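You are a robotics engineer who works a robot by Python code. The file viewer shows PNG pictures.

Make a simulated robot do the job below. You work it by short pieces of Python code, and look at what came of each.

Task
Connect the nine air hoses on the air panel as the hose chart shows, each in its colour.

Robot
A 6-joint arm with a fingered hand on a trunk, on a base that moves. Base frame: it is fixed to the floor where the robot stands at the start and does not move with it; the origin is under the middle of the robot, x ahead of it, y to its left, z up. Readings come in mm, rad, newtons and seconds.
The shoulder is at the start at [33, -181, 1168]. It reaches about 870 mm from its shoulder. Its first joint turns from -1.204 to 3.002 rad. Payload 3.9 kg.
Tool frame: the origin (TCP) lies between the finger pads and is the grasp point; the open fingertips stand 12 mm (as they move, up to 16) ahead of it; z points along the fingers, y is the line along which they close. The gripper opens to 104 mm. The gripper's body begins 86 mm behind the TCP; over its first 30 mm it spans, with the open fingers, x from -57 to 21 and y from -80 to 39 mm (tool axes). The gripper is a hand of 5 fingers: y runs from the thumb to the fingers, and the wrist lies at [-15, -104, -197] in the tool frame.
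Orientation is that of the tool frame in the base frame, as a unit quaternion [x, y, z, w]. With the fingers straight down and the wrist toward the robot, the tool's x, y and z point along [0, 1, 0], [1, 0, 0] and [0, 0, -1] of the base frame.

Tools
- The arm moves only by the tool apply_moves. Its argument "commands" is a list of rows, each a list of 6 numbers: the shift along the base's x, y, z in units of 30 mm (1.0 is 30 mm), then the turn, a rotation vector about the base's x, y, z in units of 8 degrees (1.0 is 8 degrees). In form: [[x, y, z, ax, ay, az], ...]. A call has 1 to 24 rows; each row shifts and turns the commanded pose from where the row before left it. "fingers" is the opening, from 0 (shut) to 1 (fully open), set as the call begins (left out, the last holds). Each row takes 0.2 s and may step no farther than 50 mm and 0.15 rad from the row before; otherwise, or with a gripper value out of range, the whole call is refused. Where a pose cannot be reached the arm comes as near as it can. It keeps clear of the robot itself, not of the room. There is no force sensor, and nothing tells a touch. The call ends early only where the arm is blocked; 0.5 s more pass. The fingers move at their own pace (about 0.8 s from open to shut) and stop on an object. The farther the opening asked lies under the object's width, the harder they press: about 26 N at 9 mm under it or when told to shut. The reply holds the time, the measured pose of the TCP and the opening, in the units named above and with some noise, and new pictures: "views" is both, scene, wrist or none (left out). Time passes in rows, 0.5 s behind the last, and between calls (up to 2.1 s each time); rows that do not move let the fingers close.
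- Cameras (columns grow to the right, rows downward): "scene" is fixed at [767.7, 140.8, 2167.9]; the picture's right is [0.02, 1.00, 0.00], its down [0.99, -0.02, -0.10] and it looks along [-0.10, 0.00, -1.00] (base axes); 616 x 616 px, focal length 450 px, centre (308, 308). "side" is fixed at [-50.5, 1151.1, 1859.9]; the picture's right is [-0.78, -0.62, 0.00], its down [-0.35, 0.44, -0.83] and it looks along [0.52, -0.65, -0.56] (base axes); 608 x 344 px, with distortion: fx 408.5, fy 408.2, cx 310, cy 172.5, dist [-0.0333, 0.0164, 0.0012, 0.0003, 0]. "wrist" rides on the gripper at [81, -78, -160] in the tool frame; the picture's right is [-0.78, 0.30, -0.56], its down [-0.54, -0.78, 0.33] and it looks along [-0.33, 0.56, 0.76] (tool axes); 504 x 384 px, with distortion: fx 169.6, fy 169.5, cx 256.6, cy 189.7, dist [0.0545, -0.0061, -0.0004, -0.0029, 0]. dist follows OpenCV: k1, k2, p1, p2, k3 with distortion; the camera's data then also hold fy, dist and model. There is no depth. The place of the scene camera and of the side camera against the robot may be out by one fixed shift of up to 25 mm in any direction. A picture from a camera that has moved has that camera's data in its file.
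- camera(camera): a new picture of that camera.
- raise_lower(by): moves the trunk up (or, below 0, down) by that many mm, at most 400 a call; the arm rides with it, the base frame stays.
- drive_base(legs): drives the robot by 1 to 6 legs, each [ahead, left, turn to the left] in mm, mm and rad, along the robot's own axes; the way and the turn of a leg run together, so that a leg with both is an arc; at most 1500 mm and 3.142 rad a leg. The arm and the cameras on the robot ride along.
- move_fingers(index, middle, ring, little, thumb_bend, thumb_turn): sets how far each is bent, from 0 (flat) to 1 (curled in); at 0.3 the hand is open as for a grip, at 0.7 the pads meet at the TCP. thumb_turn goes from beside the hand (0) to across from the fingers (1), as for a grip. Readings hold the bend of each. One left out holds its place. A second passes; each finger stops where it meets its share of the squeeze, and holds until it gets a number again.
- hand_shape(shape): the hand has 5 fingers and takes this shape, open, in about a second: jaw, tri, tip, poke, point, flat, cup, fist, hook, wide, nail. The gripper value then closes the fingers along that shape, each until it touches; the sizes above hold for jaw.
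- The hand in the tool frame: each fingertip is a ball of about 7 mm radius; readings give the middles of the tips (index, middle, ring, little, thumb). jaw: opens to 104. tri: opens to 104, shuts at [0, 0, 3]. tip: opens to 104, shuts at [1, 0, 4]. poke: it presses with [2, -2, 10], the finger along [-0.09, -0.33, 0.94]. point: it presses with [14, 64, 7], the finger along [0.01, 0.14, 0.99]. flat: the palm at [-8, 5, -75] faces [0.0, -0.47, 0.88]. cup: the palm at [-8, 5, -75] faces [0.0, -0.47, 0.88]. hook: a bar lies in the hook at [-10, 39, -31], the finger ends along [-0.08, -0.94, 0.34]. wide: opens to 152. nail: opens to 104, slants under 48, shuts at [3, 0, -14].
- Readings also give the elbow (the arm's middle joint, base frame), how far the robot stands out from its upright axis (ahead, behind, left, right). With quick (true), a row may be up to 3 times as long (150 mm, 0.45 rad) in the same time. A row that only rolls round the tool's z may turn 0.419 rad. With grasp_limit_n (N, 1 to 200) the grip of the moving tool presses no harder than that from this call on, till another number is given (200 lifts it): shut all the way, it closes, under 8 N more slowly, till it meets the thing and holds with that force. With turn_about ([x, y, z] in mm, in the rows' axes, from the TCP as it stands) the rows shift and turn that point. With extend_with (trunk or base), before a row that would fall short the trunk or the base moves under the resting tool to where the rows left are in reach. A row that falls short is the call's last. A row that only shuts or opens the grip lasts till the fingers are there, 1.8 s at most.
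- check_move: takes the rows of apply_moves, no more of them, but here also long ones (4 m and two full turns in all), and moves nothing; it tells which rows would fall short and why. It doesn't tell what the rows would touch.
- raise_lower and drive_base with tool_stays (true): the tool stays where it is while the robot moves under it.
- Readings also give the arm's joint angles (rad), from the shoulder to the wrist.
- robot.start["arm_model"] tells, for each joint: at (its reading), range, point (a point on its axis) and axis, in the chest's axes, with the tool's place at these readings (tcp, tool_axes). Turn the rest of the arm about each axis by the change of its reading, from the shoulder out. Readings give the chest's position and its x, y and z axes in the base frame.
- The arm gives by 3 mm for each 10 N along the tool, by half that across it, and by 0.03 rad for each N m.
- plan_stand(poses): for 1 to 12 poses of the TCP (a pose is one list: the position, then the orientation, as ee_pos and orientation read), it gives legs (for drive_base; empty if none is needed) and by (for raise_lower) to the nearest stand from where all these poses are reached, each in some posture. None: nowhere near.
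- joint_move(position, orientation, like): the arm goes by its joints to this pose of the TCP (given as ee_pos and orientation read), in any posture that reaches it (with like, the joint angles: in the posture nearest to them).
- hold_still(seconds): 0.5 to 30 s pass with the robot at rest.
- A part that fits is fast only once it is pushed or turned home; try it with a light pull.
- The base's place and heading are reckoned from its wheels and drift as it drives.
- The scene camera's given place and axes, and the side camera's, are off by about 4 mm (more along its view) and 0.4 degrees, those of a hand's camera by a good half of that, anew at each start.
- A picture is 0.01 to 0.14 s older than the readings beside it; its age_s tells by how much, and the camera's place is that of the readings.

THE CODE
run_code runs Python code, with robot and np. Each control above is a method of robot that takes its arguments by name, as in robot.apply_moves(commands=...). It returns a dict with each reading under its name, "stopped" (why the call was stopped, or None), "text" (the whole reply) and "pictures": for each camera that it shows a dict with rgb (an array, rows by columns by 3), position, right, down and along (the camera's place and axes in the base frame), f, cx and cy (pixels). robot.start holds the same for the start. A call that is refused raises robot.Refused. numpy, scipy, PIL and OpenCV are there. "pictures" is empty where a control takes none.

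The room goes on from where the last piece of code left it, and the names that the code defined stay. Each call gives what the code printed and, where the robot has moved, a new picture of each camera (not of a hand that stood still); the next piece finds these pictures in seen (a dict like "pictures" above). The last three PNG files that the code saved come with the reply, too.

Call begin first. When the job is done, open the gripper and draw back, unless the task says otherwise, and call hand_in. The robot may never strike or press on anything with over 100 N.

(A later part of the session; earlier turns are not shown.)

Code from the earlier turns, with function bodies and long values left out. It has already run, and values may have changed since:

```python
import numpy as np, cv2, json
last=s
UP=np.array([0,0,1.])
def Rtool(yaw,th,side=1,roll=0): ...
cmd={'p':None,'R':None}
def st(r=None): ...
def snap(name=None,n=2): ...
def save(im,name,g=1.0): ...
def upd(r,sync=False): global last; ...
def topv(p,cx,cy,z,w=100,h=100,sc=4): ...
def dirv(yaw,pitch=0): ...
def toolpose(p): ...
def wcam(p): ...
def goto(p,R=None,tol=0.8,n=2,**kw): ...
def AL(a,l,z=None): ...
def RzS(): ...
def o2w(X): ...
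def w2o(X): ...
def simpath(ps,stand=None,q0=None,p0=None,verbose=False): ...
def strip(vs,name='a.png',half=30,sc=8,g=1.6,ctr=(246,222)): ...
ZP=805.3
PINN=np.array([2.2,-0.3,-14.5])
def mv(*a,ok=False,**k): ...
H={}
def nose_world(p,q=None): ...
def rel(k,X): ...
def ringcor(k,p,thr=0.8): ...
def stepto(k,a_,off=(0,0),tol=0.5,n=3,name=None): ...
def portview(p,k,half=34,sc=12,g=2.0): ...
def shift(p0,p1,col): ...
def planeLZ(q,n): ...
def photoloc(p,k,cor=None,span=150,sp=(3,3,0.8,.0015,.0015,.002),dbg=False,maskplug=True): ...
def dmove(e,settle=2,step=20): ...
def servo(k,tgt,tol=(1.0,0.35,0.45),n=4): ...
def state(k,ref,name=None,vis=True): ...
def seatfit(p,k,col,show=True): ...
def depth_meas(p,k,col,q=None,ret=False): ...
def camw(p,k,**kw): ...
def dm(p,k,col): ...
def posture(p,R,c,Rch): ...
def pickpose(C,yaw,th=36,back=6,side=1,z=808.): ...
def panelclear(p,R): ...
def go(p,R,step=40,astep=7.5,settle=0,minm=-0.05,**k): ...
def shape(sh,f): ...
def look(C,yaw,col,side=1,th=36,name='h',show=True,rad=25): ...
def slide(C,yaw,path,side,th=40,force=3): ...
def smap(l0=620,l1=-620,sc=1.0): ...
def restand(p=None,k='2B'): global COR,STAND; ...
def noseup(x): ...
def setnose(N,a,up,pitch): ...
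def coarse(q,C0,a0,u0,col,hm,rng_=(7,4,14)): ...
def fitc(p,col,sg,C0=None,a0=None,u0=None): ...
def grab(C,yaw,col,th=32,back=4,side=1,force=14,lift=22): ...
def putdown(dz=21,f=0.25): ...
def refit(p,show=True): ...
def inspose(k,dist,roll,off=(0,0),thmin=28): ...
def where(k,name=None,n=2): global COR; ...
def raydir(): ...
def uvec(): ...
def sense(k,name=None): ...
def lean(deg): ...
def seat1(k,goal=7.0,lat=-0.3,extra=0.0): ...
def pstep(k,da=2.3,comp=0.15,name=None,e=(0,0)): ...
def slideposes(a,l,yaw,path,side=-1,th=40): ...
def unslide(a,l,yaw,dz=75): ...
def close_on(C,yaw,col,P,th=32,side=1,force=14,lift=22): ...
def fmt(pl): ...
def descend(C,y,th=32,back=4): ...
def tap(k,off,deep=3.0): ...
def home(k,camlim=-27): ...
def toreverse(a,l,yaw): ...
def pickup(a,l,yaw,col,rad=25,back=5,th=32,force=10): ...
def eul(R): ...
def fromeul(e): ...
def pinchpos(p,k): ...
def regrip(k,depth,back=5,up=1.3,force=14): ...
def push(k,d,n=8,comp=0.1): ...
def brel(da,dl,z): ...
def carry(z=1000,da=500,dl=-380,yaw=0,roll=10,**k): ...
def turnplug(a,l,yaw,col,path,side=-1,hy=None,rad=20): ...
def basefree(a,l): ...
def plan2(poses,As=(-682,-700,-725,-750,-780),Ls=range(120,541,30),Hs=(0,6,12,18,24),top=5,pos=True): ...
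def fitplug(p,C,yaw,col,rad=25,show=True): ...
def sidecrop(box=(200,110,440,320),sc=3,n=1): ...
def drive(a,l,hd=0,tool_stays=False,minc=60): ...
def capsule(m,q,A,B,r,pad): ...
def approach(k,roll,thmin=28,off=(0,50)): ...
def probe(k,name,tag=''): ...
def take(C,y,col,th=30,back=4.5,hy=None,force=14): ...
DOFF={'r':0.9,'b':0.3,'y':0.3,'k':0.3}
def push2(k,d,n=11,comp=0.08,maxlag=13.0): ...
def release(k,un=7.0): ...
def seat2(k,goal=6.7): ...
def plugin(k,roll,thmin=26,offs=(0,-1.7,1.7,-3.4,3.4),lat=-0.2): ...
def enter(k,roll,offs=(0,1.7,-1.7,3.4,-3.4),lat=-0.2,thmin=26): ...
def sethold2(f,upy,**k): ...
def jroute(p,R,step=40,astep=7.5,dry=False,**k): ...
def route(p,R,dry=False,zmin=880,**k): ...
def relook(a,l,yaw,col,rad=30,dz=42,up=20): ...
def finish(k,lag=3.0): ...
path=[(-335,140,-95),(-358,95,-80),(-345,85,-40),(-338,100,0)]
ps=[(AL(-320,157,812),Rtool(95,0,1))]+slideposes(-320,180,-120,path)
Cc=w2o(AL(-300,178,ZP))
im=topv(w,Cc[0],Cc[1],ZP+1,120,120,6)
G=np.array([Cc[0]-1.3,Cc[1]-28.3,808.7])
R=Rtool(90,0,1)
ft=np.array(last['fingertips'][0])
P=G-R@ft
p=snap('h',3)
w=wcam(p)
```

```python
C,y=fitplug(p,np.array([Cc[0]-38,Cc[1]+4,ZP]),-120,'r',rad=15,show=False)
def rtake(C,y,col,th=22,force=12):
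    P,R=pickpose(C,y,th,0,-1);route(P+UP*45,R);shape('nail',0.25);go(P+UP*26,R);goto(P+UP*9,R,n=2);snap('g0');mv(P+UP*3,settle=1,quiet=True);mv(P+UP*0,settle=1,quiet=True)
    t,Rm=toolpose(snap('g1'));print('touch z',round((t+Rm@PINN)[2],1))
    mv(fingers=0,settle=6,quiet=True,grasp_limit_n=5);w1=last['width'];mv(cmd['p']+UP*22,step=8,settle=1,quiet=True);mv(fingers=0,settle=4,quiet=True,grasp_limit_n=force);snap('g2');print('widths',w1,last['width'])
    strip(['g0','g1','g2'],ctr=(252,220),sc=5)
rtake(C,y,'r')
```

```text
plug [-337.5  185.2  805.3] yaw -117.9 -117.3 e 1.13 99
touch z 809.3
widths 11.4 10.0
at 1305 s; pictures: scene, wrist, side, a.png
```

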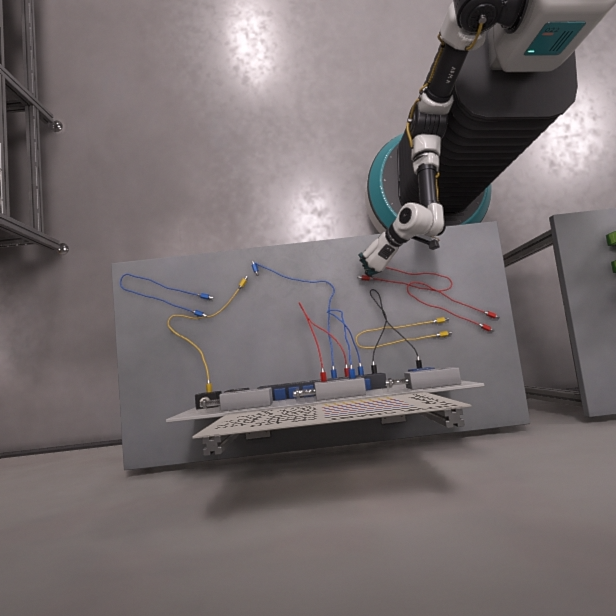

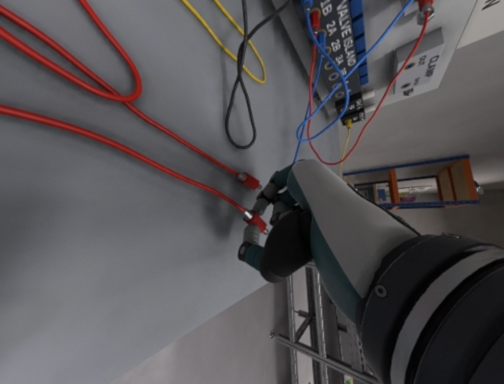

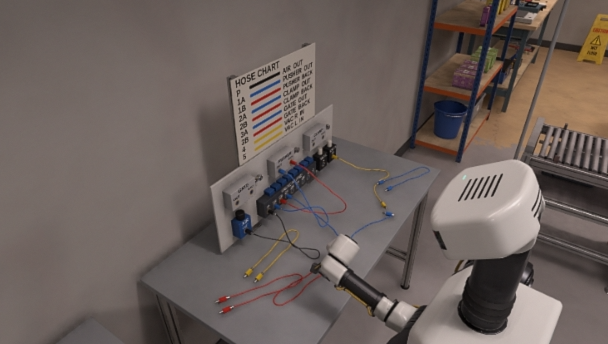

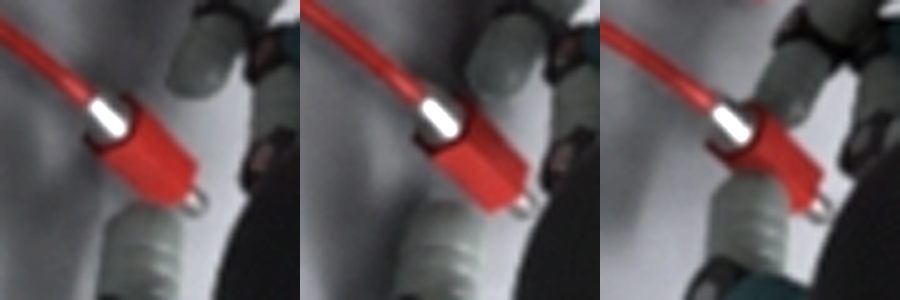

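```python
go(cmd['p']+UP*50,cmd['R'],step=20);route(w2o(AL(-345,20,885)),Rtool(-85,22,-1),step=25,astep=6)
drive(-715,330,0,tool_stays=True);st()
P,R=pickpose(w2o(AL(-135,-185)),0,22,0,-1)
ps=[(w2o(AL(-320,-110,880)),Rtool(-70,22,-1)),(w2o(AL(-230,-175,860)),Rtool(-30,22,-1)),(P+UP*25,R),(P,R)];print(simpath(ps,verbose=True)[0]);smap(450,-400,1.0)
```

```text
base a,l,hd [-727.1  358.    -1.1]
t 1314.4 pos [484.6, 164.0, 885.4] w 9.5 q [-0.099, 0.168, 0.0, 2.187, -0.18, -1.414, -0.094] base [69.2, 467.4, 0.072] trunk [-371.0, 86.0]
[-0.32  0.99  2.    0.44 -0.88  0.15]
[ 0.33  0.85  1.26  1.32 -1.14 -1.42]
[ 0.99  0.6   0.36  1.03 -1.27 -2.3 ]
[ 0.95  0.58  0.36  1.04 -1.22 -2.32]
[0.87, 0.81, -2.21, -2.34]
at 1314 s; pictures: scene, wrist, side, m.png
```

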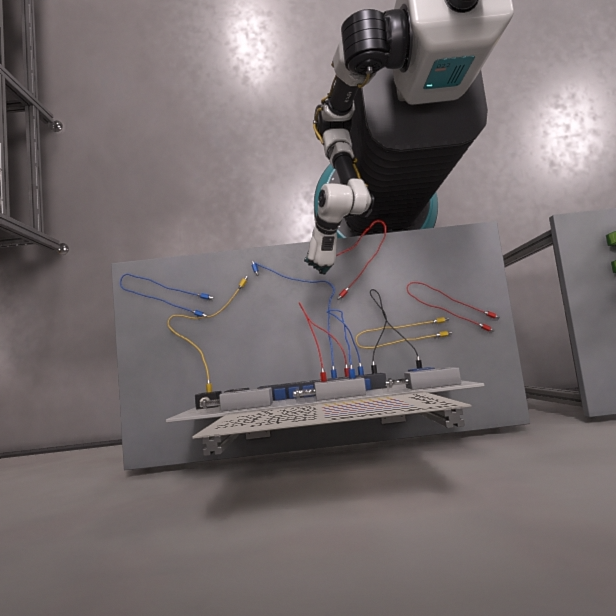

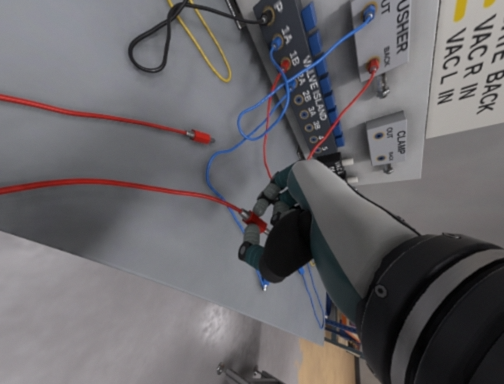

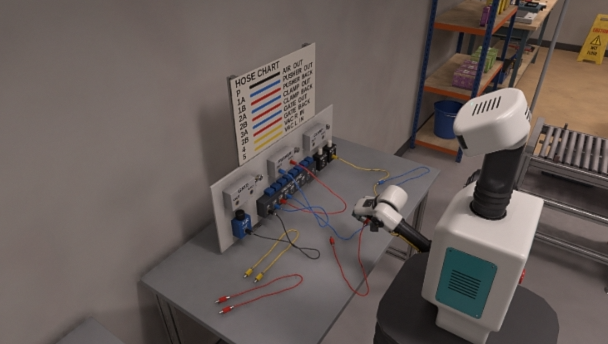

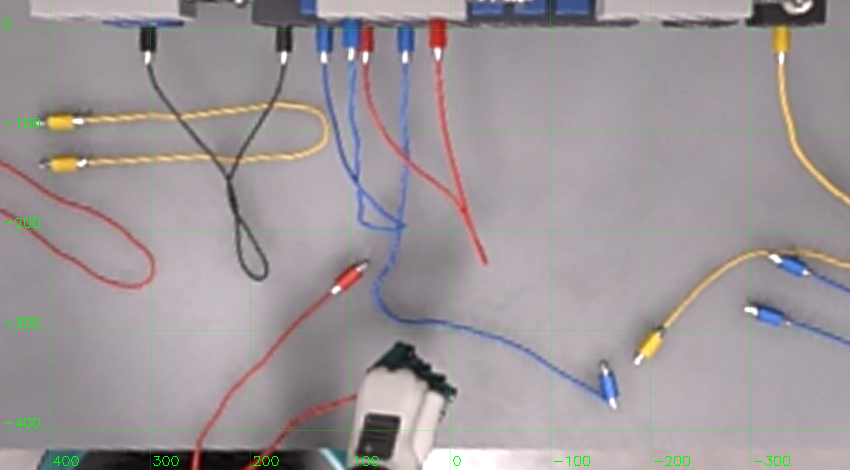

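```python
go(*ps[0],step=20,astep=6)
P,R=pickpose(AL(-135,-185),0,22,0,-1)
for x in plan2([(P,R),pickpose(AL(-135,-185),-35,30,5),pickpose(AL(-135,-185),-5,30,5)],As=(-685,-710),Ls=range(100,341,30),Hs=(-6,0,6,12),top=4): print(x)
```

```text
(1.07, 1.29, -685, 220, 6, array([ 0.52,  0.66,  0.94,  1.28, -1.36, -1.95]))
(1.06, 1.28, -685, 250, 12, array([ 0.41,  0.83,  0.89,  1.48, -1.31, -2.01]))
(1.05, 1.22, -685, 190, 6, array([ 0.45,  0.63,  1.09,  1.26, -1.34, -1.85]))
(1.04, 1.24, -685, 220, 12, array([ 0.32,  0.82,  1.06,  1.48, -1.26, -1.89]))
at 1317 s; pictures: scene, wrist, side
```

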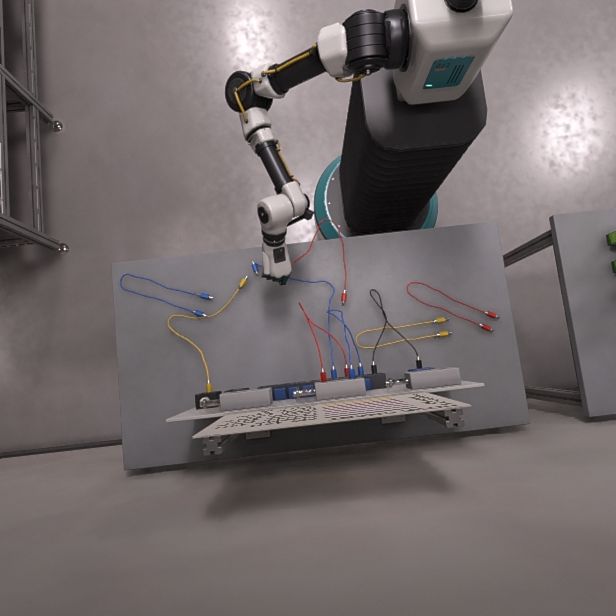

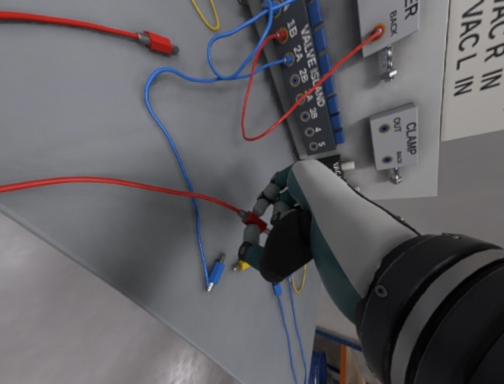

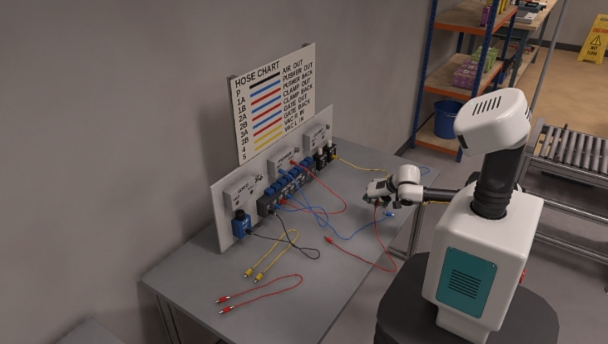

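```python
go(w2o(AL(-245,-170,870)),Rtool(-45,22,-1),step=20,astep=6);drive(-690,230,6,tool_stays=True);restand();st()
P,R=pickpose(w2o(AL(-130,-185)),0,22,0,-1);print(simpath([(P+UP*25,R),(P,R)])[0])
go(P+UP*25,R,step=18,astep=5);goto(P+UP*3,R,n=1);mv(fingers=0.25,settle=4,quiet=True);mv(P+UP*45,step=15,quiet=True);go(cmd['p']+UP*30,R);smap(400,-450,1.0)
```

```text
base a,l,hd [-683.5  226.2    6.6]
stand [-0.0519  7.7484  0.0368] px 9559 rms 1.77 dz 0.4
t 1321.8 pos [594.5, -11.4, 870.7] w 8.1 q [-0.606, 1.3, 0.0, 2.007, 0.504, -0.473, 0.173] base [124.7, 340.2, 0.207] trunk [-371.0, 86.0]
[0.54, 1.32]
at 1330 s; pictures: scene, wrist, side, m.png
```

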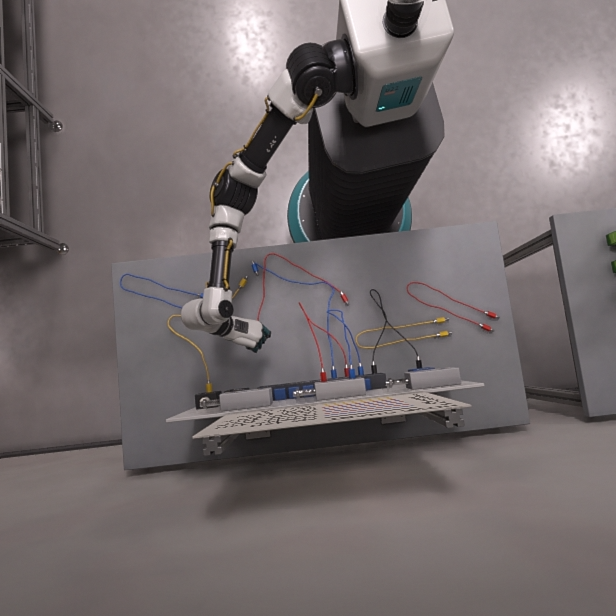

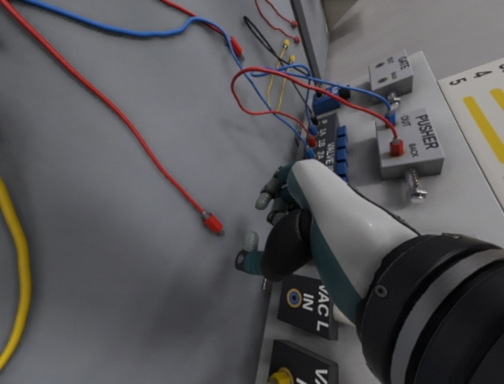

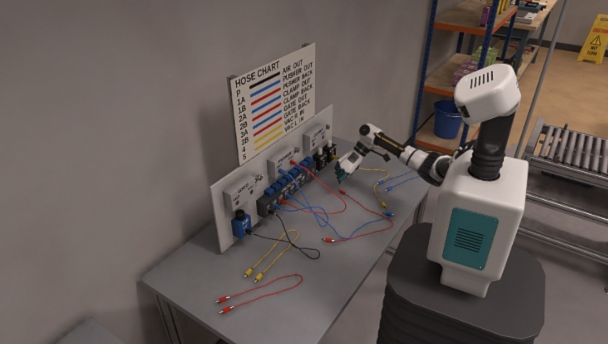

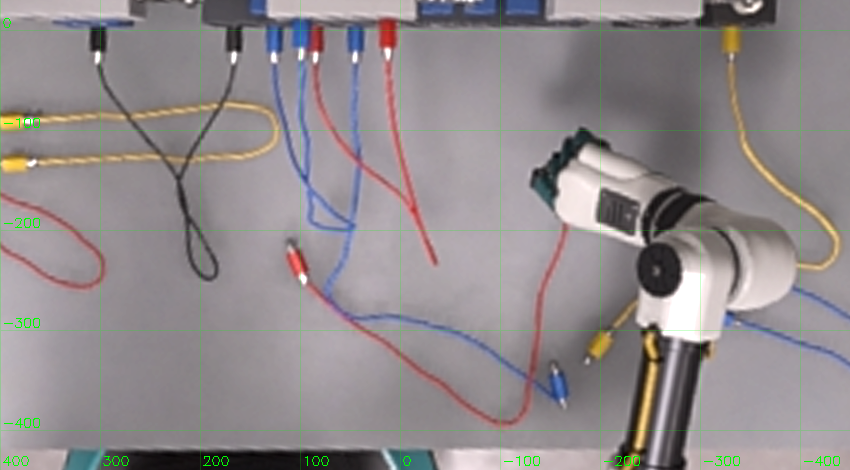

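```python
route(w2o(AL(-170,-170,960)),Rtool(20,32,1),settle=2);p=snap(n=3);restand(p);restand(p)
_take=None
def take(C,y,col,th=30,back=4.5,hy=None,force=14,zt=808.2):
    P,R=pickpose(C,y if hy is None else hy,th,back);m=min(simpath([(P+UP*26,R),(P-UP*3,R)])[0])
    if m<0.05: raise RuntimeError('pick margin %s'%m)
    go(P+UP*26,R);goto(P+UP*9,R,n=2);p=snap('d1')
    t,Rm=toolpose(p);H.update(C0=Rm.T@(C-t),a0=Rm.T@dirv(y),u=Rm.T@UP);f=fitc(p,col,(4,3,0.05,8,0.3,4));Cn=t+Rm@f[0];e=Cn-C;e[2]=0
    print('at 9 mm: moved',e.round(1),'yaw',round(f[3][3],1))
    if np.linalg.norm(e)<6: C=C+e;P=P+e;y=y+np.clip(f[3][3],-5,5)*0.5
    mv(P+UP*3,settle=2,quiet=True);t,Rm=toolpose(snap(n=1));dz=np.clip((t+Rm@PINN)[2]-811,-1.5,1.5)*0.7
    close_on(C,y,col,P+UP*(1.5+zt-808-0.3-dz),th=th,force=force)
    if last['width']>9: mv(fingers=0,settle=6,quiet=True,grasp_limit_n=18);w=last['width'];mv(fingers=0,settle=2,quiet=True,grasp_limit_n=force);print('  squeezed',w,last['width'])
C,y=relook(-135,-187,-15,'r');take(C,y,'r')
```

```text
stand [-0.437   7.5494  0.0135] px 15299 rms 0.74 dz 0.8
stand [-0.4205  7.6086  0.0124] px 15277 rms 0.73 dz 0.9
plug [-130.  -183.6  805.3] yaw -8.6 -8.3 e 0.81 56
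at 9 mm: moved [ 1.1 -0.6  0. ] yaw -0.1
touch z 808.7 back 4.4 lateral 1.2 yaw -0.2
widths 11.1 10.8 9.0
  open [ 0.12 -1.01 -2.3  -0.54 -1.   -2.31] 94 held [ 0.24 -0.97 -2.08 -1.02 -0.66 -7.55] 83 nose up -2.8 -2.4
  hold: nose [26.78 -1.21  3.05] up 0.4 pitch 0.3 yaw -0.6 lever 30.0
at 1353 s; pictures: scene, wrist, side, h.png, a.png
```

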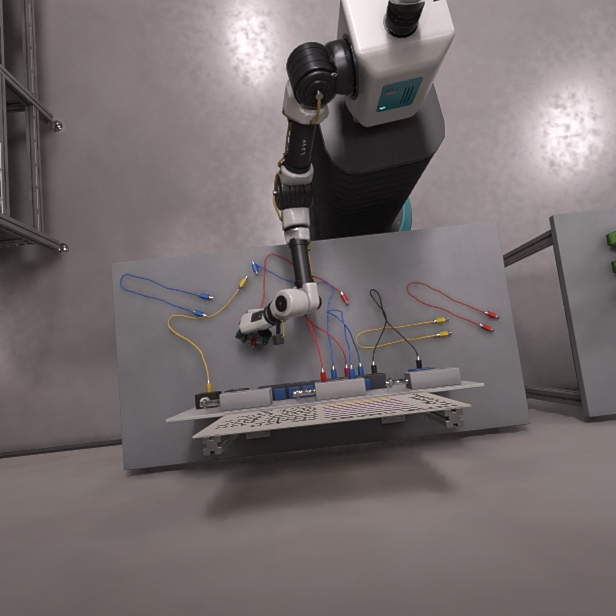

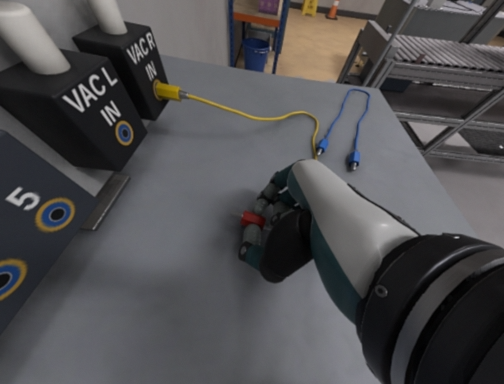

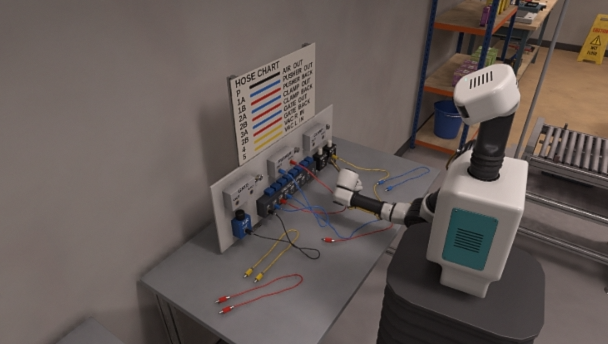

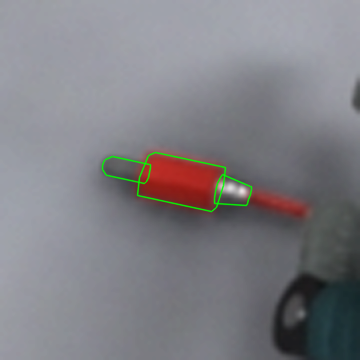

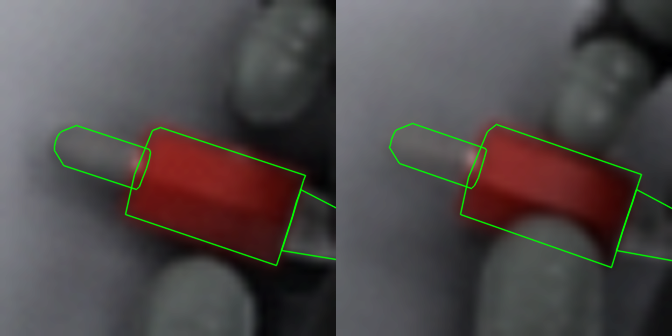

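```python
mv(fingers=0,settle=6,quiet=True,grasp_limit_n=18);print(last['width']);mv(fingers=0,settle=2,quiet=True,grasp_limit_n=14);snap('g2',2)
def sideapproach(k,roll=60,minm=0.5):
    ps=[inspose(k,70,roll,off=(-110,10)),inspose(k,50,roll,off=(-55,0)),inspose(k,40,roll)]
    route(*ps[0],step=25,astep=6,settle=2);ms=simpath(ps[1:]+[inspose(k,-7,roll)])[0];print(ms)
    if min(ms)<minm: raise RuntimeError('margin')
    restand();f,upy=refit(snap('j0',3),show=False);sethold2(f,upy)
    go(*inspose(k,50,roll,off=(-55,0)),step=15);go(*inspose(k,40,roll),step=12,settle=2)
k='2B';go(cmd['p']+UP*45,cmd['R'],step=20);sideapproach(k);print(plugin(k,60,thmin=26,offs=(0,-1.7,1.7,-3.4,3.4)))
```

```text
9.1
[2.35, 2.26, 2.29]
stand [-1.0392  6.1051  0.0102] px 12476 rms 1.16 dz -0.8
  refit [  0.8   -0.74  -0.43   0.76   5.8  -15.98] 121 px [229.93 211.15] up(fit) 2.2 up(plane) 2.6
   up 2.9 pitch 7.1
  refit [  0.74  -0.61   0.2    0.5    5.37 -16.17] 105 px [229.95 210.99] up(fit) 2.6 up(plane) 3.0
   up 3.3 pitch 7.1
tap 0 from [-2.8 -0.1  0.8] to [ 2.3 -0.3  0.7] shift [0. 0.] dep 2.3 dm -2.73 2.35 w 9.0
   cmd 3.0 dm 2.31 dep 2.3 nose [ 2.3 -0.3  0.8] pinch [-28.5  -2.4   1.4] shift [0. 0.] w 9.0 cam -19
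  lev cmd 4.3 dm 2.91 dep 2.8 nose [ 3.1 -1.   1. ] pinch [-27.7  -3.1   1.6] shift [0.2 0.2] w 9.0 cam -19
  push cmd 6.7 dm 4.14 dep 3.9 nose [ 4.9 -1.7  0.2] pinch [-25.9  -3.8   0.9] shift [0.8 0.6] w 8.4 cam -16
  push cmd 9.1 dm 6.78 dep 6.6 nose [ 7.4 -1.6  1.1] pinch [-23.4  -3.7   1.8] shift [0.6 0.6] w 8.3 cam -14
open [-22.4  -3.6   2.2] dm 7.2
regrip [-38.8  -0.   -0.3] [-39.1  -0.1  -0.4] w 5.0 dm 7.03
  cmd 9.8 dm 7.95 pinch [-38.1  -0.3  -0.7] w 4.7 3.6 2.5
  cmd 12.3 dm 8.91 pinch [-36.8  -0.3  -0.9] w 4.2 3.6 2.5
  cmd 14.8 dm 9.68 pinch [-35.7  -0.4  -1.2] w 4.3 3.6 2.0
  cmd 17.3 dm 12.97 pinch [-32.7  -0.4  -0.7] w 4.3 3.6 2.0
  cmd 19.1 dm 14.2 pinch [-31.3  -0.5  -0.4] w 4.3 3.6 2.0
  cmd 20.9 dm 14.17 pinch [-30.8  -0.3  -0.9] w 4.6 3.6 2.0
  cmd 22.7 dm 14.01 pinch [-30.7  -0.4  -0.6] w 4.8 3.6 1.6
released dm 13.76 13.81
True
at 1397 s; pictures: scene, wrist, side, a.png
```

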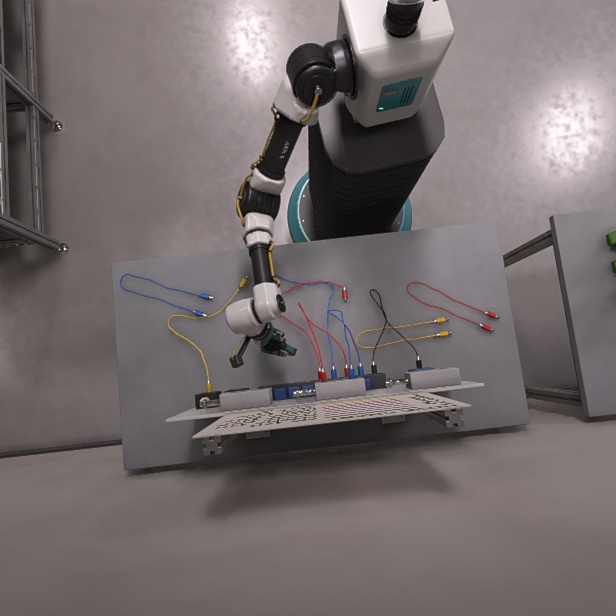

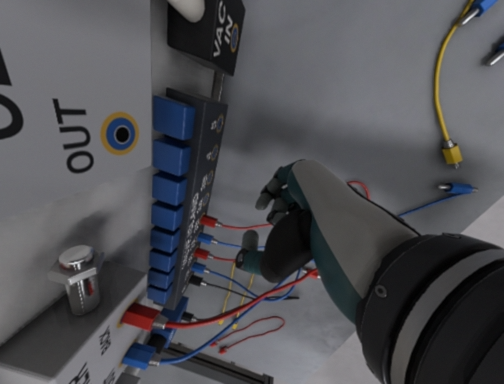

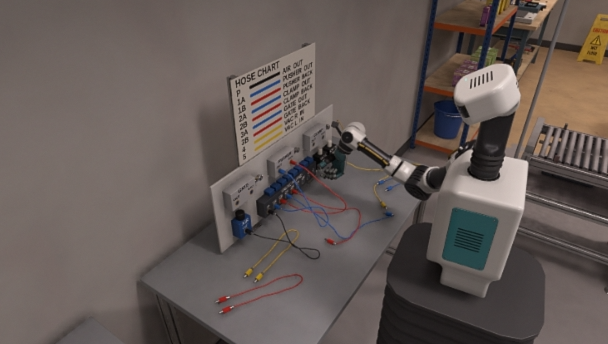

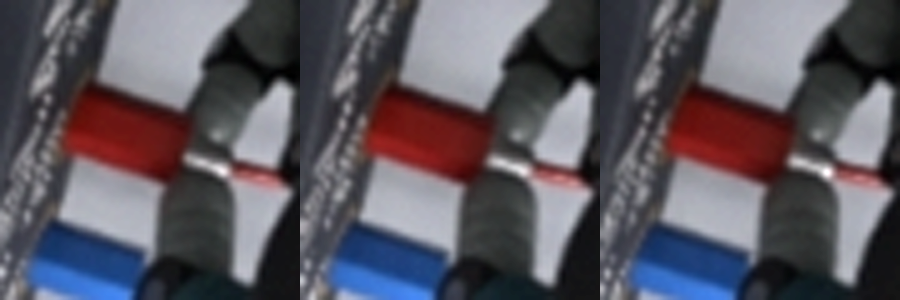

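```python
for x in plan2([pickpose(AL(-283,-320),y,30,5) for y in (65,85)],As=(-690,-720,-750,-780),Ls=range(-100,201,30),Hs=(-6,0,6),top=3): print(x)
for x in plan2([(o2w(a_),b_) for a_,b_ in [inspose('3A',70,50,off=(-110,10)),inspose('3A',-7,50)]],As=(-690,-720),Ls=range(100,361,30),Hs=(-6,0,6),top=3): print('3A',x)
dmove((-50,-60,30),settle=1,step=30);smap(300,-620,1.1)
```

```text
(1.13, 1.2, -720, 200, 0, array([-0.08,  0.89,  1.38,  1.2 , -0.58,  0.38]))
(1.12, 1.49, -690, 200, -6, array([-0.  ,  0.8 ,  1.41,  1.14, -0.68,  0.31]))
(1.12, 1.23, -720, 170, 0, array([-0.13,  0.86,  1.49,  1.04, -0.57,  0.53]))
3A (1.19, 2.02, -690, 220, 6, array([ 0.44,  0.56,  1.37,  0.67, -1.45,  1.94]))
3A (1.18, 1.88, -690, 250, 6, array([ 0.46,  0.61,  1.29,  0.73, -1.42,  1.88]))
3A (1.17, 2.01, -690, 190, 6, array([ 0.43,  0.5 ,  1.43,  0.61, -1.48,  1.98]))
at 1398 s; pictures: scene, wrist, side, m.png
```

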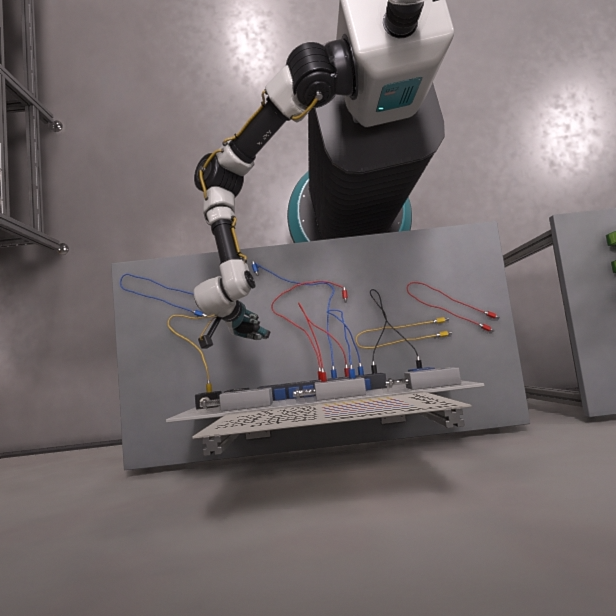

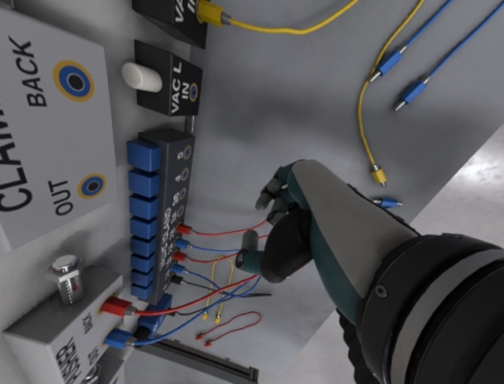

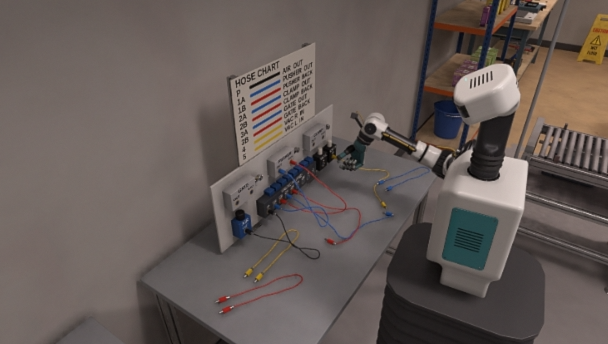

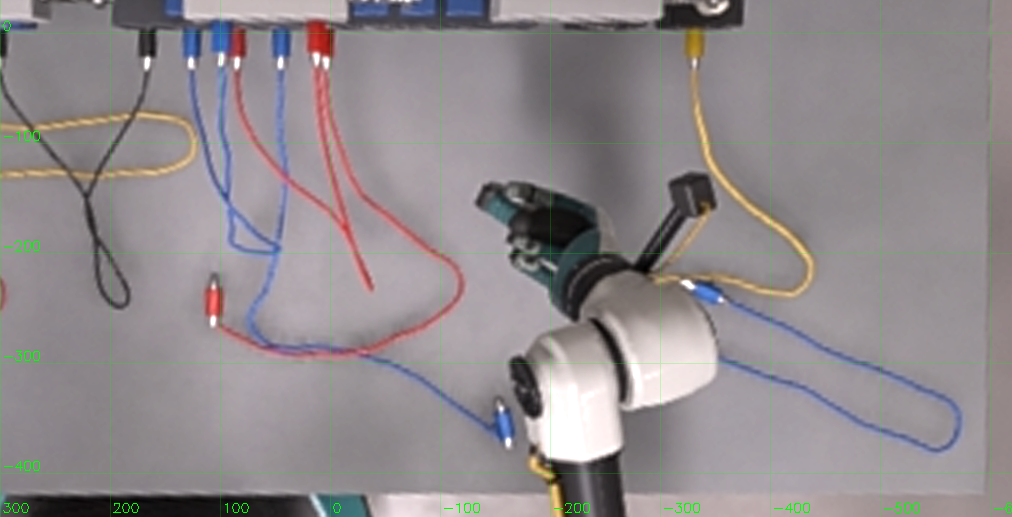

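```python
route(w2o(AL(-200,-260,960)),Rtool(25,32,1,10));drive(-702,180,-3);restand()
C,y=relook(-283,-320,78,'b',rad=22);take(C,y,'b')
```

```text
Traceback (most recent call last):
  File "code200", line 1, in <module>
    route(w2o(AL(-200,-260,960)),Rtool(25,32,1,10));drive(-702,180,-3);restand()
    ~~~~~^^^^^^^^^^^^^^^^^^^^^^^^^^^^^^^^^^^^^^^^^^
  File "code184", line 17, in route
    except RuntimeError: return jroute(p,R,dry=dry,**k)
                                ~~~~~~^^^^^^^^^^^^^^^^^
  File "code184", line 4, in jroute
    if m<-0.3: raise RuntimeError('target margin %s %s'%(m,q1[JI]))
               ^^^^^^^^^^^^^^^^^^^^^^^^^^^^^^^^^^^^^^^^^^^^^^^^^^^^
RuntimeError: target margin -1.4642691460300346 [-0.39  1.39  1.89  0.58 -0.98  2.24]
at 1398 s; pictures: none, as the robot has not moved
```

```python
drive(-702,180,-3);route(w2o(AL(-200,-290,950)),Rtool(40,32,1,10),settle=2);restand()
C,y=relook(-283,-320,78,'b',rad=22);take(C,y,'b')
```

```text
base a,l,hd [-707.9  178.7   -2.9]
stand [-1.8865  6.738   0.0138] px 13573 rms 0.73 dz 1.4
plug [-284.8 -320.2  805.3] yaw 76.1 76.6 e 1.02 65
at 9 mm: moved [0.2 0.9 0. ] yaw 0.6
touch z 807.9 back 3.6 lateral 0.4 yaw -0.2
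widths 10.3 10.3 8.5
  open [-0.54 -0.21 -0.58 -2.89 -6.14 -6.23] 112 held [-0.38  0.11 -3.39 -0.59  3.67 -3.43] 90 nose up -3.4 -1.7
  hold: nose [26.28 -2.    0.69] up 1.6 pitch 9.8 yaw 2.2 lever 27.9
at 1416 s; pictures: scene, wrist, side, h.png, a.png
```

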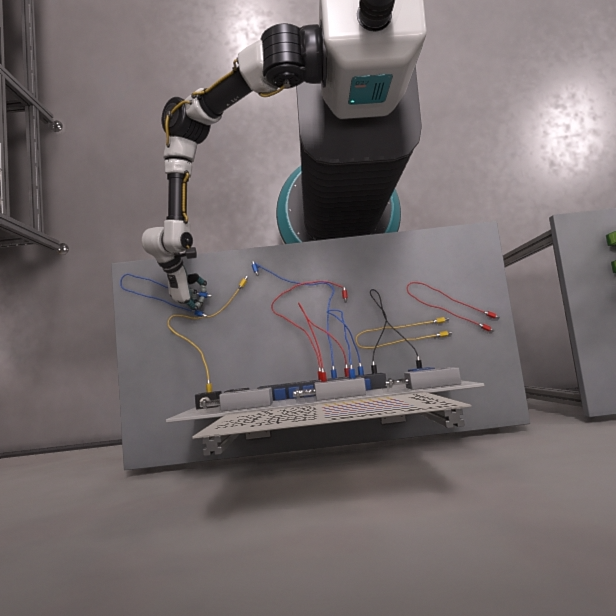

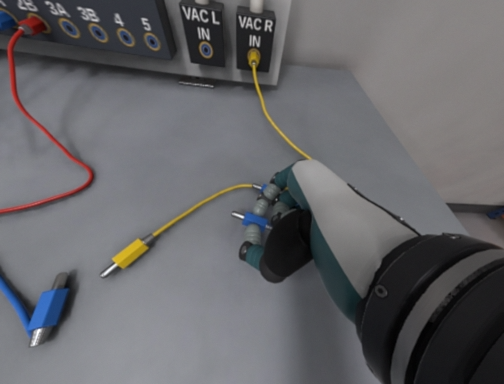

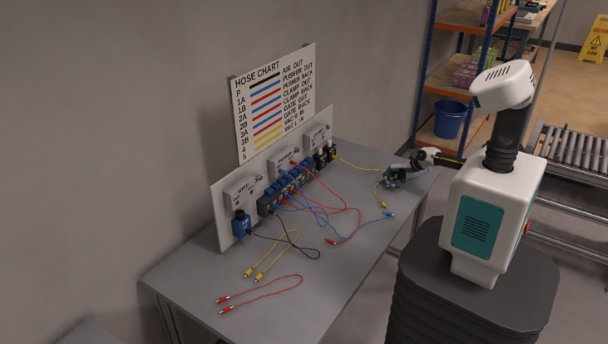

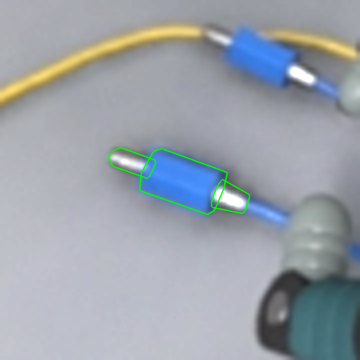

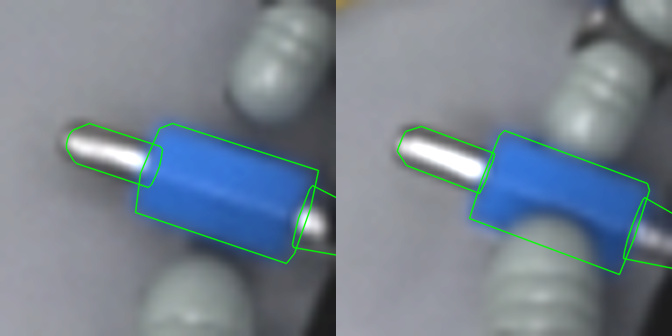

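```python
go(cmd['p']+UP*70,cmd['R'],step=20);route(w2o(AL(-230,-240,990)),Rtool(35,35,1,15),step=25,astep=6)
k='3A';sideapproach(k,50);print(plugin(k,50,thmin=28,offs=(0,-1.7,1.7,-3.4,3.4)))
```

```text
[2.05, 1.66, 0.89]
stand [-1.7781  6.6268  0.0136] px 9788 rms 1.24 dz -0.8
  refit [ 0.18 -0.37 -3.31 -1.9   7.23 -0.93] 128 px [231.89 211.06] up(fit) -0.0 up(plane) 3.8
   up 2.4 pitch 8.6
  refit [ 0.2  -0.46 -3.99 -2.99  8.16 -2.01] 125 px [232.15 210.73] up(fit) -0.3 up(plane) 4.8
   up 2.7 pitch 9.4
tap 0 from [-3.4 -0.   0.2] to [ 1.8 -0.2 -0.2] shift [0.  0.2] dep 1.7 dm -3.05 2.1 w 8.3
   cmd 3.0 dm 1.99 dep 1.8 nose [ 1.8 -0.2 -0.1] pinch [-27.   -1.4  -0.1] shift [0.  0.2] w 8.3 cam -27
  lev cmd 4.3 dm 3.73 dep 2.7 nose [ 2.6 -4.1 -2.2] pinch [-26.1  -2.6  -0.2] shift [-0.2  0.2] w 7.9 cam -26
  lev cmd 5.6 dm 3.92 dep 3.9 nose [ 4.2 -3.6  1.2] pinch [-24.8  -4.7   1.4] shift [0.2 0.4] w 8.0 cam -25
  push cmd 8.0 dm 4.93 dep 5.4 nose [ 6.6 -4.5  2.7] pinch [-22.4  -5.6   2.8] shift [1.  0.8] w 8.3 cam -23
  push cmd 10.4 dm 6.96 dep 7.4 nose [ 9.3 -4.4  2.3] pinch [-19.6  -5.6   2.2] shift [1.6 1. ] w 8.4 cam -20
open [-19.9  -3.2   1.5] dm 6.33
regrip [-40.2  -0.6   0.2] [-40.4  -0.6  -0.3] w 3.2 dm 6.59
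  cmd 9.4 dm 6.8 pinch [-39.9  -0.4  -1.4] w 2.6 4.3 1.8
  cmd 11.9 dm 7.12 pinch [-39.   -0.3  -1.4] w 2.5 4.3 0.8
  cmd 14.4 dm 8.16 pinch [-37.6  -0.8  -1.5] w 2.7 4.3 0.8
  cmd 16.9 dm 8.46 pinch [-36.7  -0.9  -2.2] w 3.2 4.3 1.1
  cmd 19.4 dm 8.97 pinch [-35.8  -1.   -2.4] w 3.2 4.3 1.1
  cmd 21.9 dm 9.12 pinch [-35.1  -0.9  -2.6] w 3.5 4.1 1.1
  cmd 24.4 dm 13.77 pinch [-30.9  -0.7  -1.1] w 3.9 2.4 0.5
  cmd 26.2 dm 13.87 pinch [-30.5  -1.   -1.4] w 4.0 4.4 0.5
released dm 13.83 13.74
True
at 1458 s; pictures: scene, wrist, side, a.png
```

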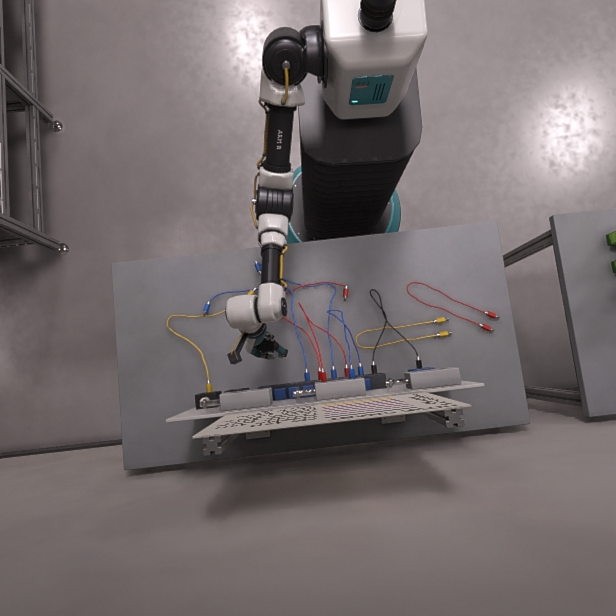

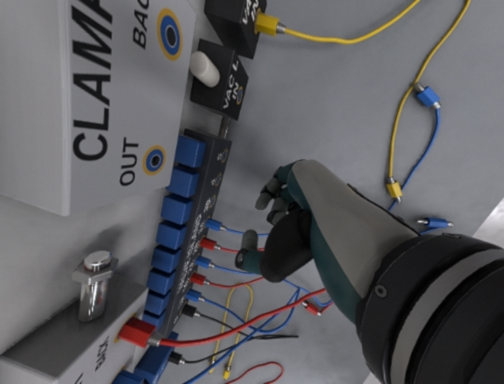

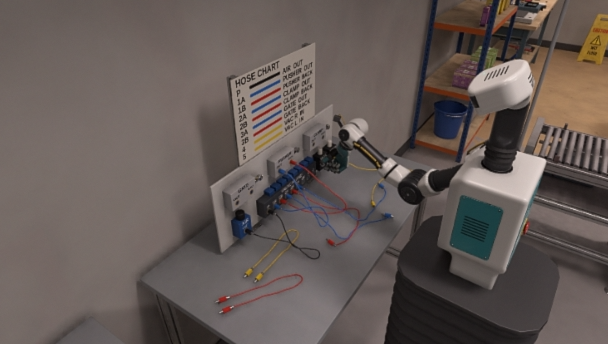

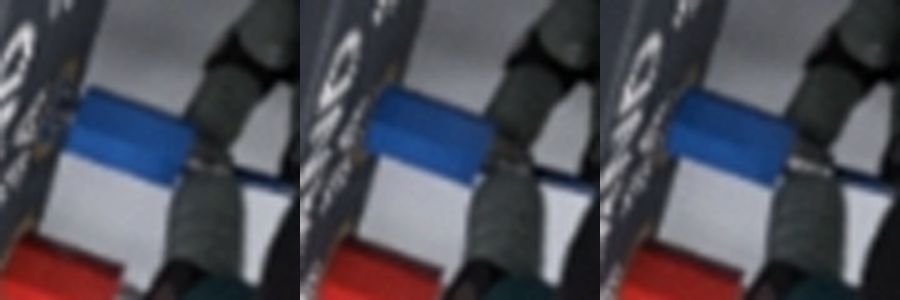

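```python
def push2(k,d,n=11,comp=0.08,maxlag=13.0):
    o=DOFF[H['col']];d=d+o;prev=d;names=[];H['ca']=d;e=np.zeros(2);tot=np.zeros(2)
    for i in range(n):
        da=2.5 if prev<12.3 else 1.8;dmove((da,*(comp*da+e)),settle=1);H['ca']+=da;p=snap('s%d'%i);names.append('s%d'%i)
        x=pinchpos(p,k);d=round(dm(p,k,H['col'])+o,2);ft=last['fingertips']
        print('  cmd',round(H['ca'],1),'dm',d,'pinch',x.round(1),'w',last['width'],ft[0][0],ft[4][0])
        dv=-x[1:];e=np.clip(np.sign(dv)*np.maximum(np.abs(dv)-0.6,0)*0.5,-0.5,0.5);e=np.clip(tot+e,-1.5,1.5)-tot;tot+=e
        if prev>12.8 and d>12.8 and d-prev<0.5 and H['ca']-d>8.0: strip(names[-3:],ctr=(245,218),sc=4,g=1.8);return True
        if H['ca']-d>maxlag or ft[0][0]>6.2 or last['width']<1: break
        prev=d
    strip(names[-3:],ctr=(245,218),sc=5,g=1.8);return False
dmove((-30,0,60),settle=0,step=30);route(w2o(AL(-170,-430,1060)),Rtool(15,40,1,20));upd(robot.hold_still(seconds=0.5));smap(350,-500,1.3)
```

```text
at 1462 s; pictures: scene, wrist, side, m.png
```

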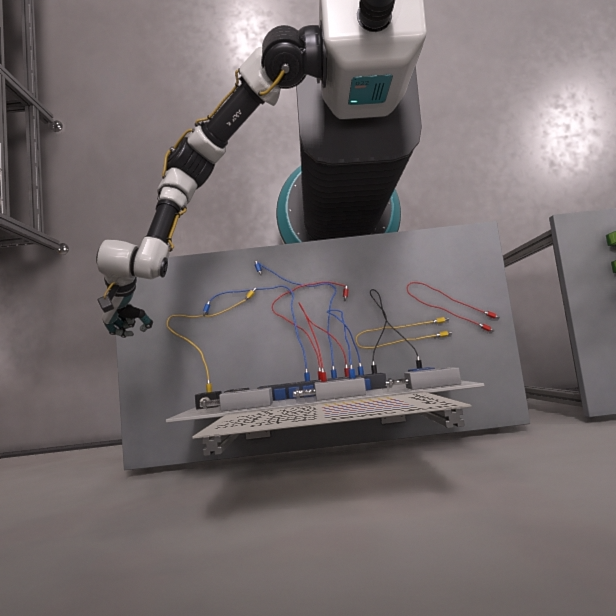

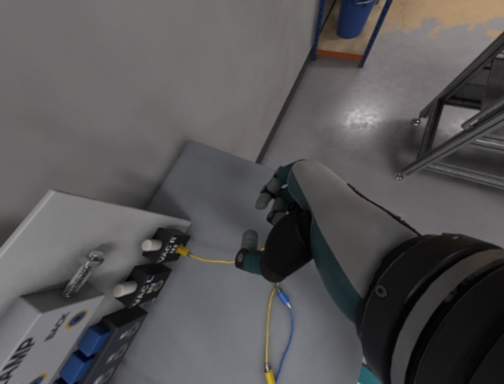

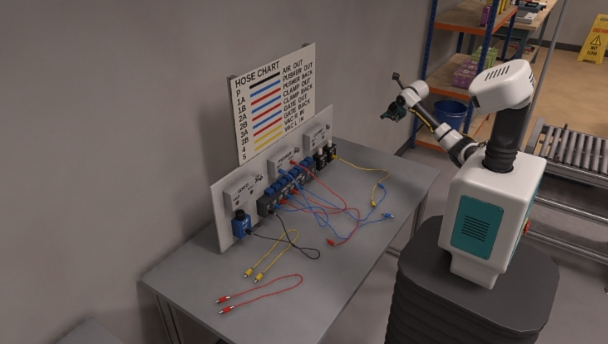

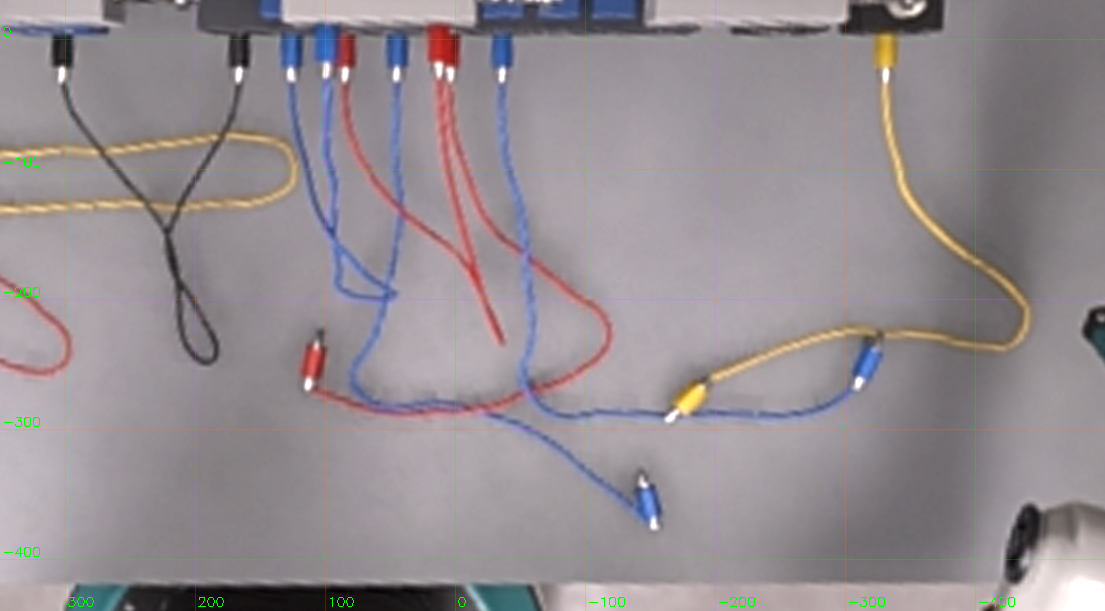

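```python
for x in plan2([pickpose(AL(-248,-316),y,30,5) for y in (-35,-15)],As=(-700,-730,-760),Ls=range(20,261,30),Hs=(-6,0,6),top=3): print('pick',x)
for roll in (10,22):
  for x in plan2([(o2w(a_),b_) for a_,b_ in [inspose('GO',100,roll,off=(-30,50)),inspose('GO',40,roll),inspose('GO',-7,roll)]],As=(-700,-740,-780),Ls=range(440,761,40),Hs=(0,8,16,24),top=3): print('GO',roll,x)
```

```text
pick (1.18, 1.91, -700, 170, -6, array([ 0.4 ,  0.12,  1.08, -0.7 , -1.46,  2.38]))
pick (1.18, 1.78, -700, 170, 0, array([ 0.31,  0.23,  1.19, -0.59, -1.53,  2.41]))
pick (1.17, 1.93, -700, 200, -6, array([ 0.43,  0.17,  1.03, -0.66, -1.42,  2.37]))
GO 10 (0.72, 1.13, -700, 760, 0, array([ 0.69,  0.47,  1.52, -0.01, -1.7 ,  1.53]))
GO 10 (0.69, 1.02, -740, 640, 0, array([ 0.78,  0.13,  1.46, -0.35, -1.73,  1.53]))
GO 10 (0.68, 1.13, -740, 760, 8, array([ 0.64,  0.66,  1.47,  0.12, -1.66,  1.64]))
GO 22 (0.66, 1.1, -700, 760, 8, array([ 0.45,  0.92,  1.66,  0.58, -1.68,  1.89]))
GO 22 (0.52, 0.92, -700, 760, 0, array([ 0.72,  0.56,  1.49,  0.26, -1.75,  1.63]))
GO 22 (0.51, 0.94, -780, 680, 16, array([ 0.58,  0.79,  1.54,  0.38, -1.75,  1.9 ]))
at 1462 s; pictures: none, as the robot has not moved
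```

```python
C,y=relook(-248,-316,-25,'b',rad=22);take(C,y,'b')
```

```text
plug [-248.5 -320.   805.3] yaw -21.7 -21.5 e 0.87 214
at 9 mm: moved [ 0.7 -0.1  0. ] yaw -0.7
touch z 808.6 back 4.3 lateral 0.8 yaw -0.7
widths 10.4 10.3 8.9
  open [ 0.37 -0.15 -0.36  1.5   3.98 -2.47] 241 held [ -2.55   8.52  14.96 -22.72 -12.81 -19.25] 398 nose up 1.4 9.2
  hold: nose [26.42  1.14 -5.62] up 7.8 pitch -16.8 yaw -26.2 lever 21.0
at 1476 s; pictures: scene, wrist, side, h.png, a.png
```

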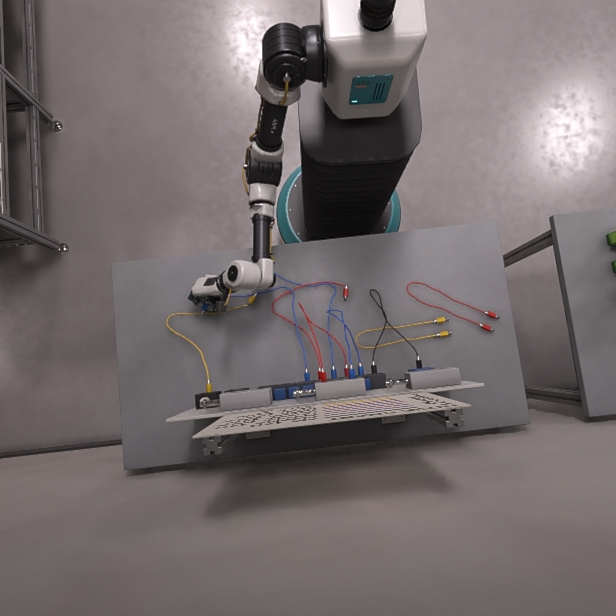

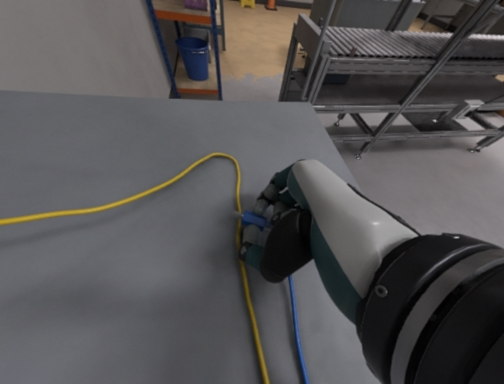

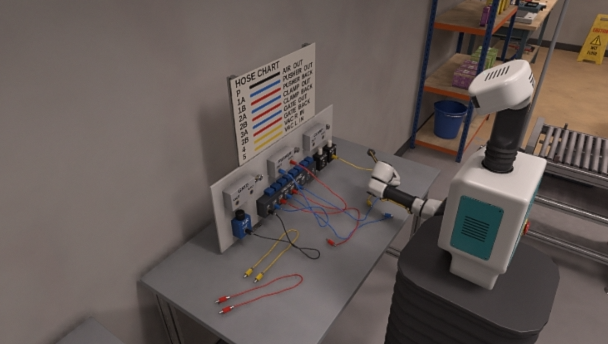

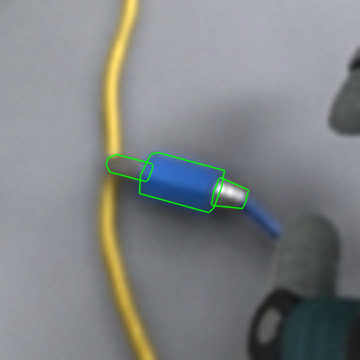

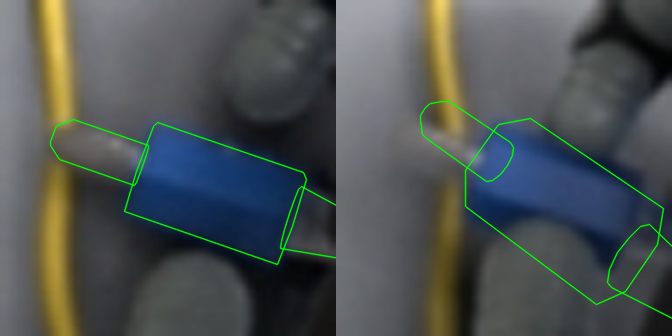

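```python
go(cmd['p']+UP*70,cmd['R'],step=15);go(w2o(AL(-200,-290,960)),Rtool(-5,35,1,5),step=20,settle=2);f,upy=refit(snap('j0',3));sethold2(f,upy)
route(w2o(AL(-200,-230,1180)),Rtool(0,65,1,5),step=20,astep=5);upd(robot.hold_still(seconds=1));st();save(sidecrop((210,100,420,320),4),'s.png',1.4)
```

```text
refit [  0.54   0.5    1.18   4.51  10.84 -16.6 ] 186 px [229.64 211.53] up(fit) 6.1 up(plane) 1.6
   up 4.3 pitch 8.0
t 1483.8 pos [645.5, -75.0, 1179.9] w 8.1 q [0.489, 0.248, 0.0, 2.133, -0.424, -1.606, 1.824] base [104.9, 290.8, 0.041] trunk [-371.0, 86.0]
at 1484 s; pictures: scene, wrist, side, a.png, s.png
```

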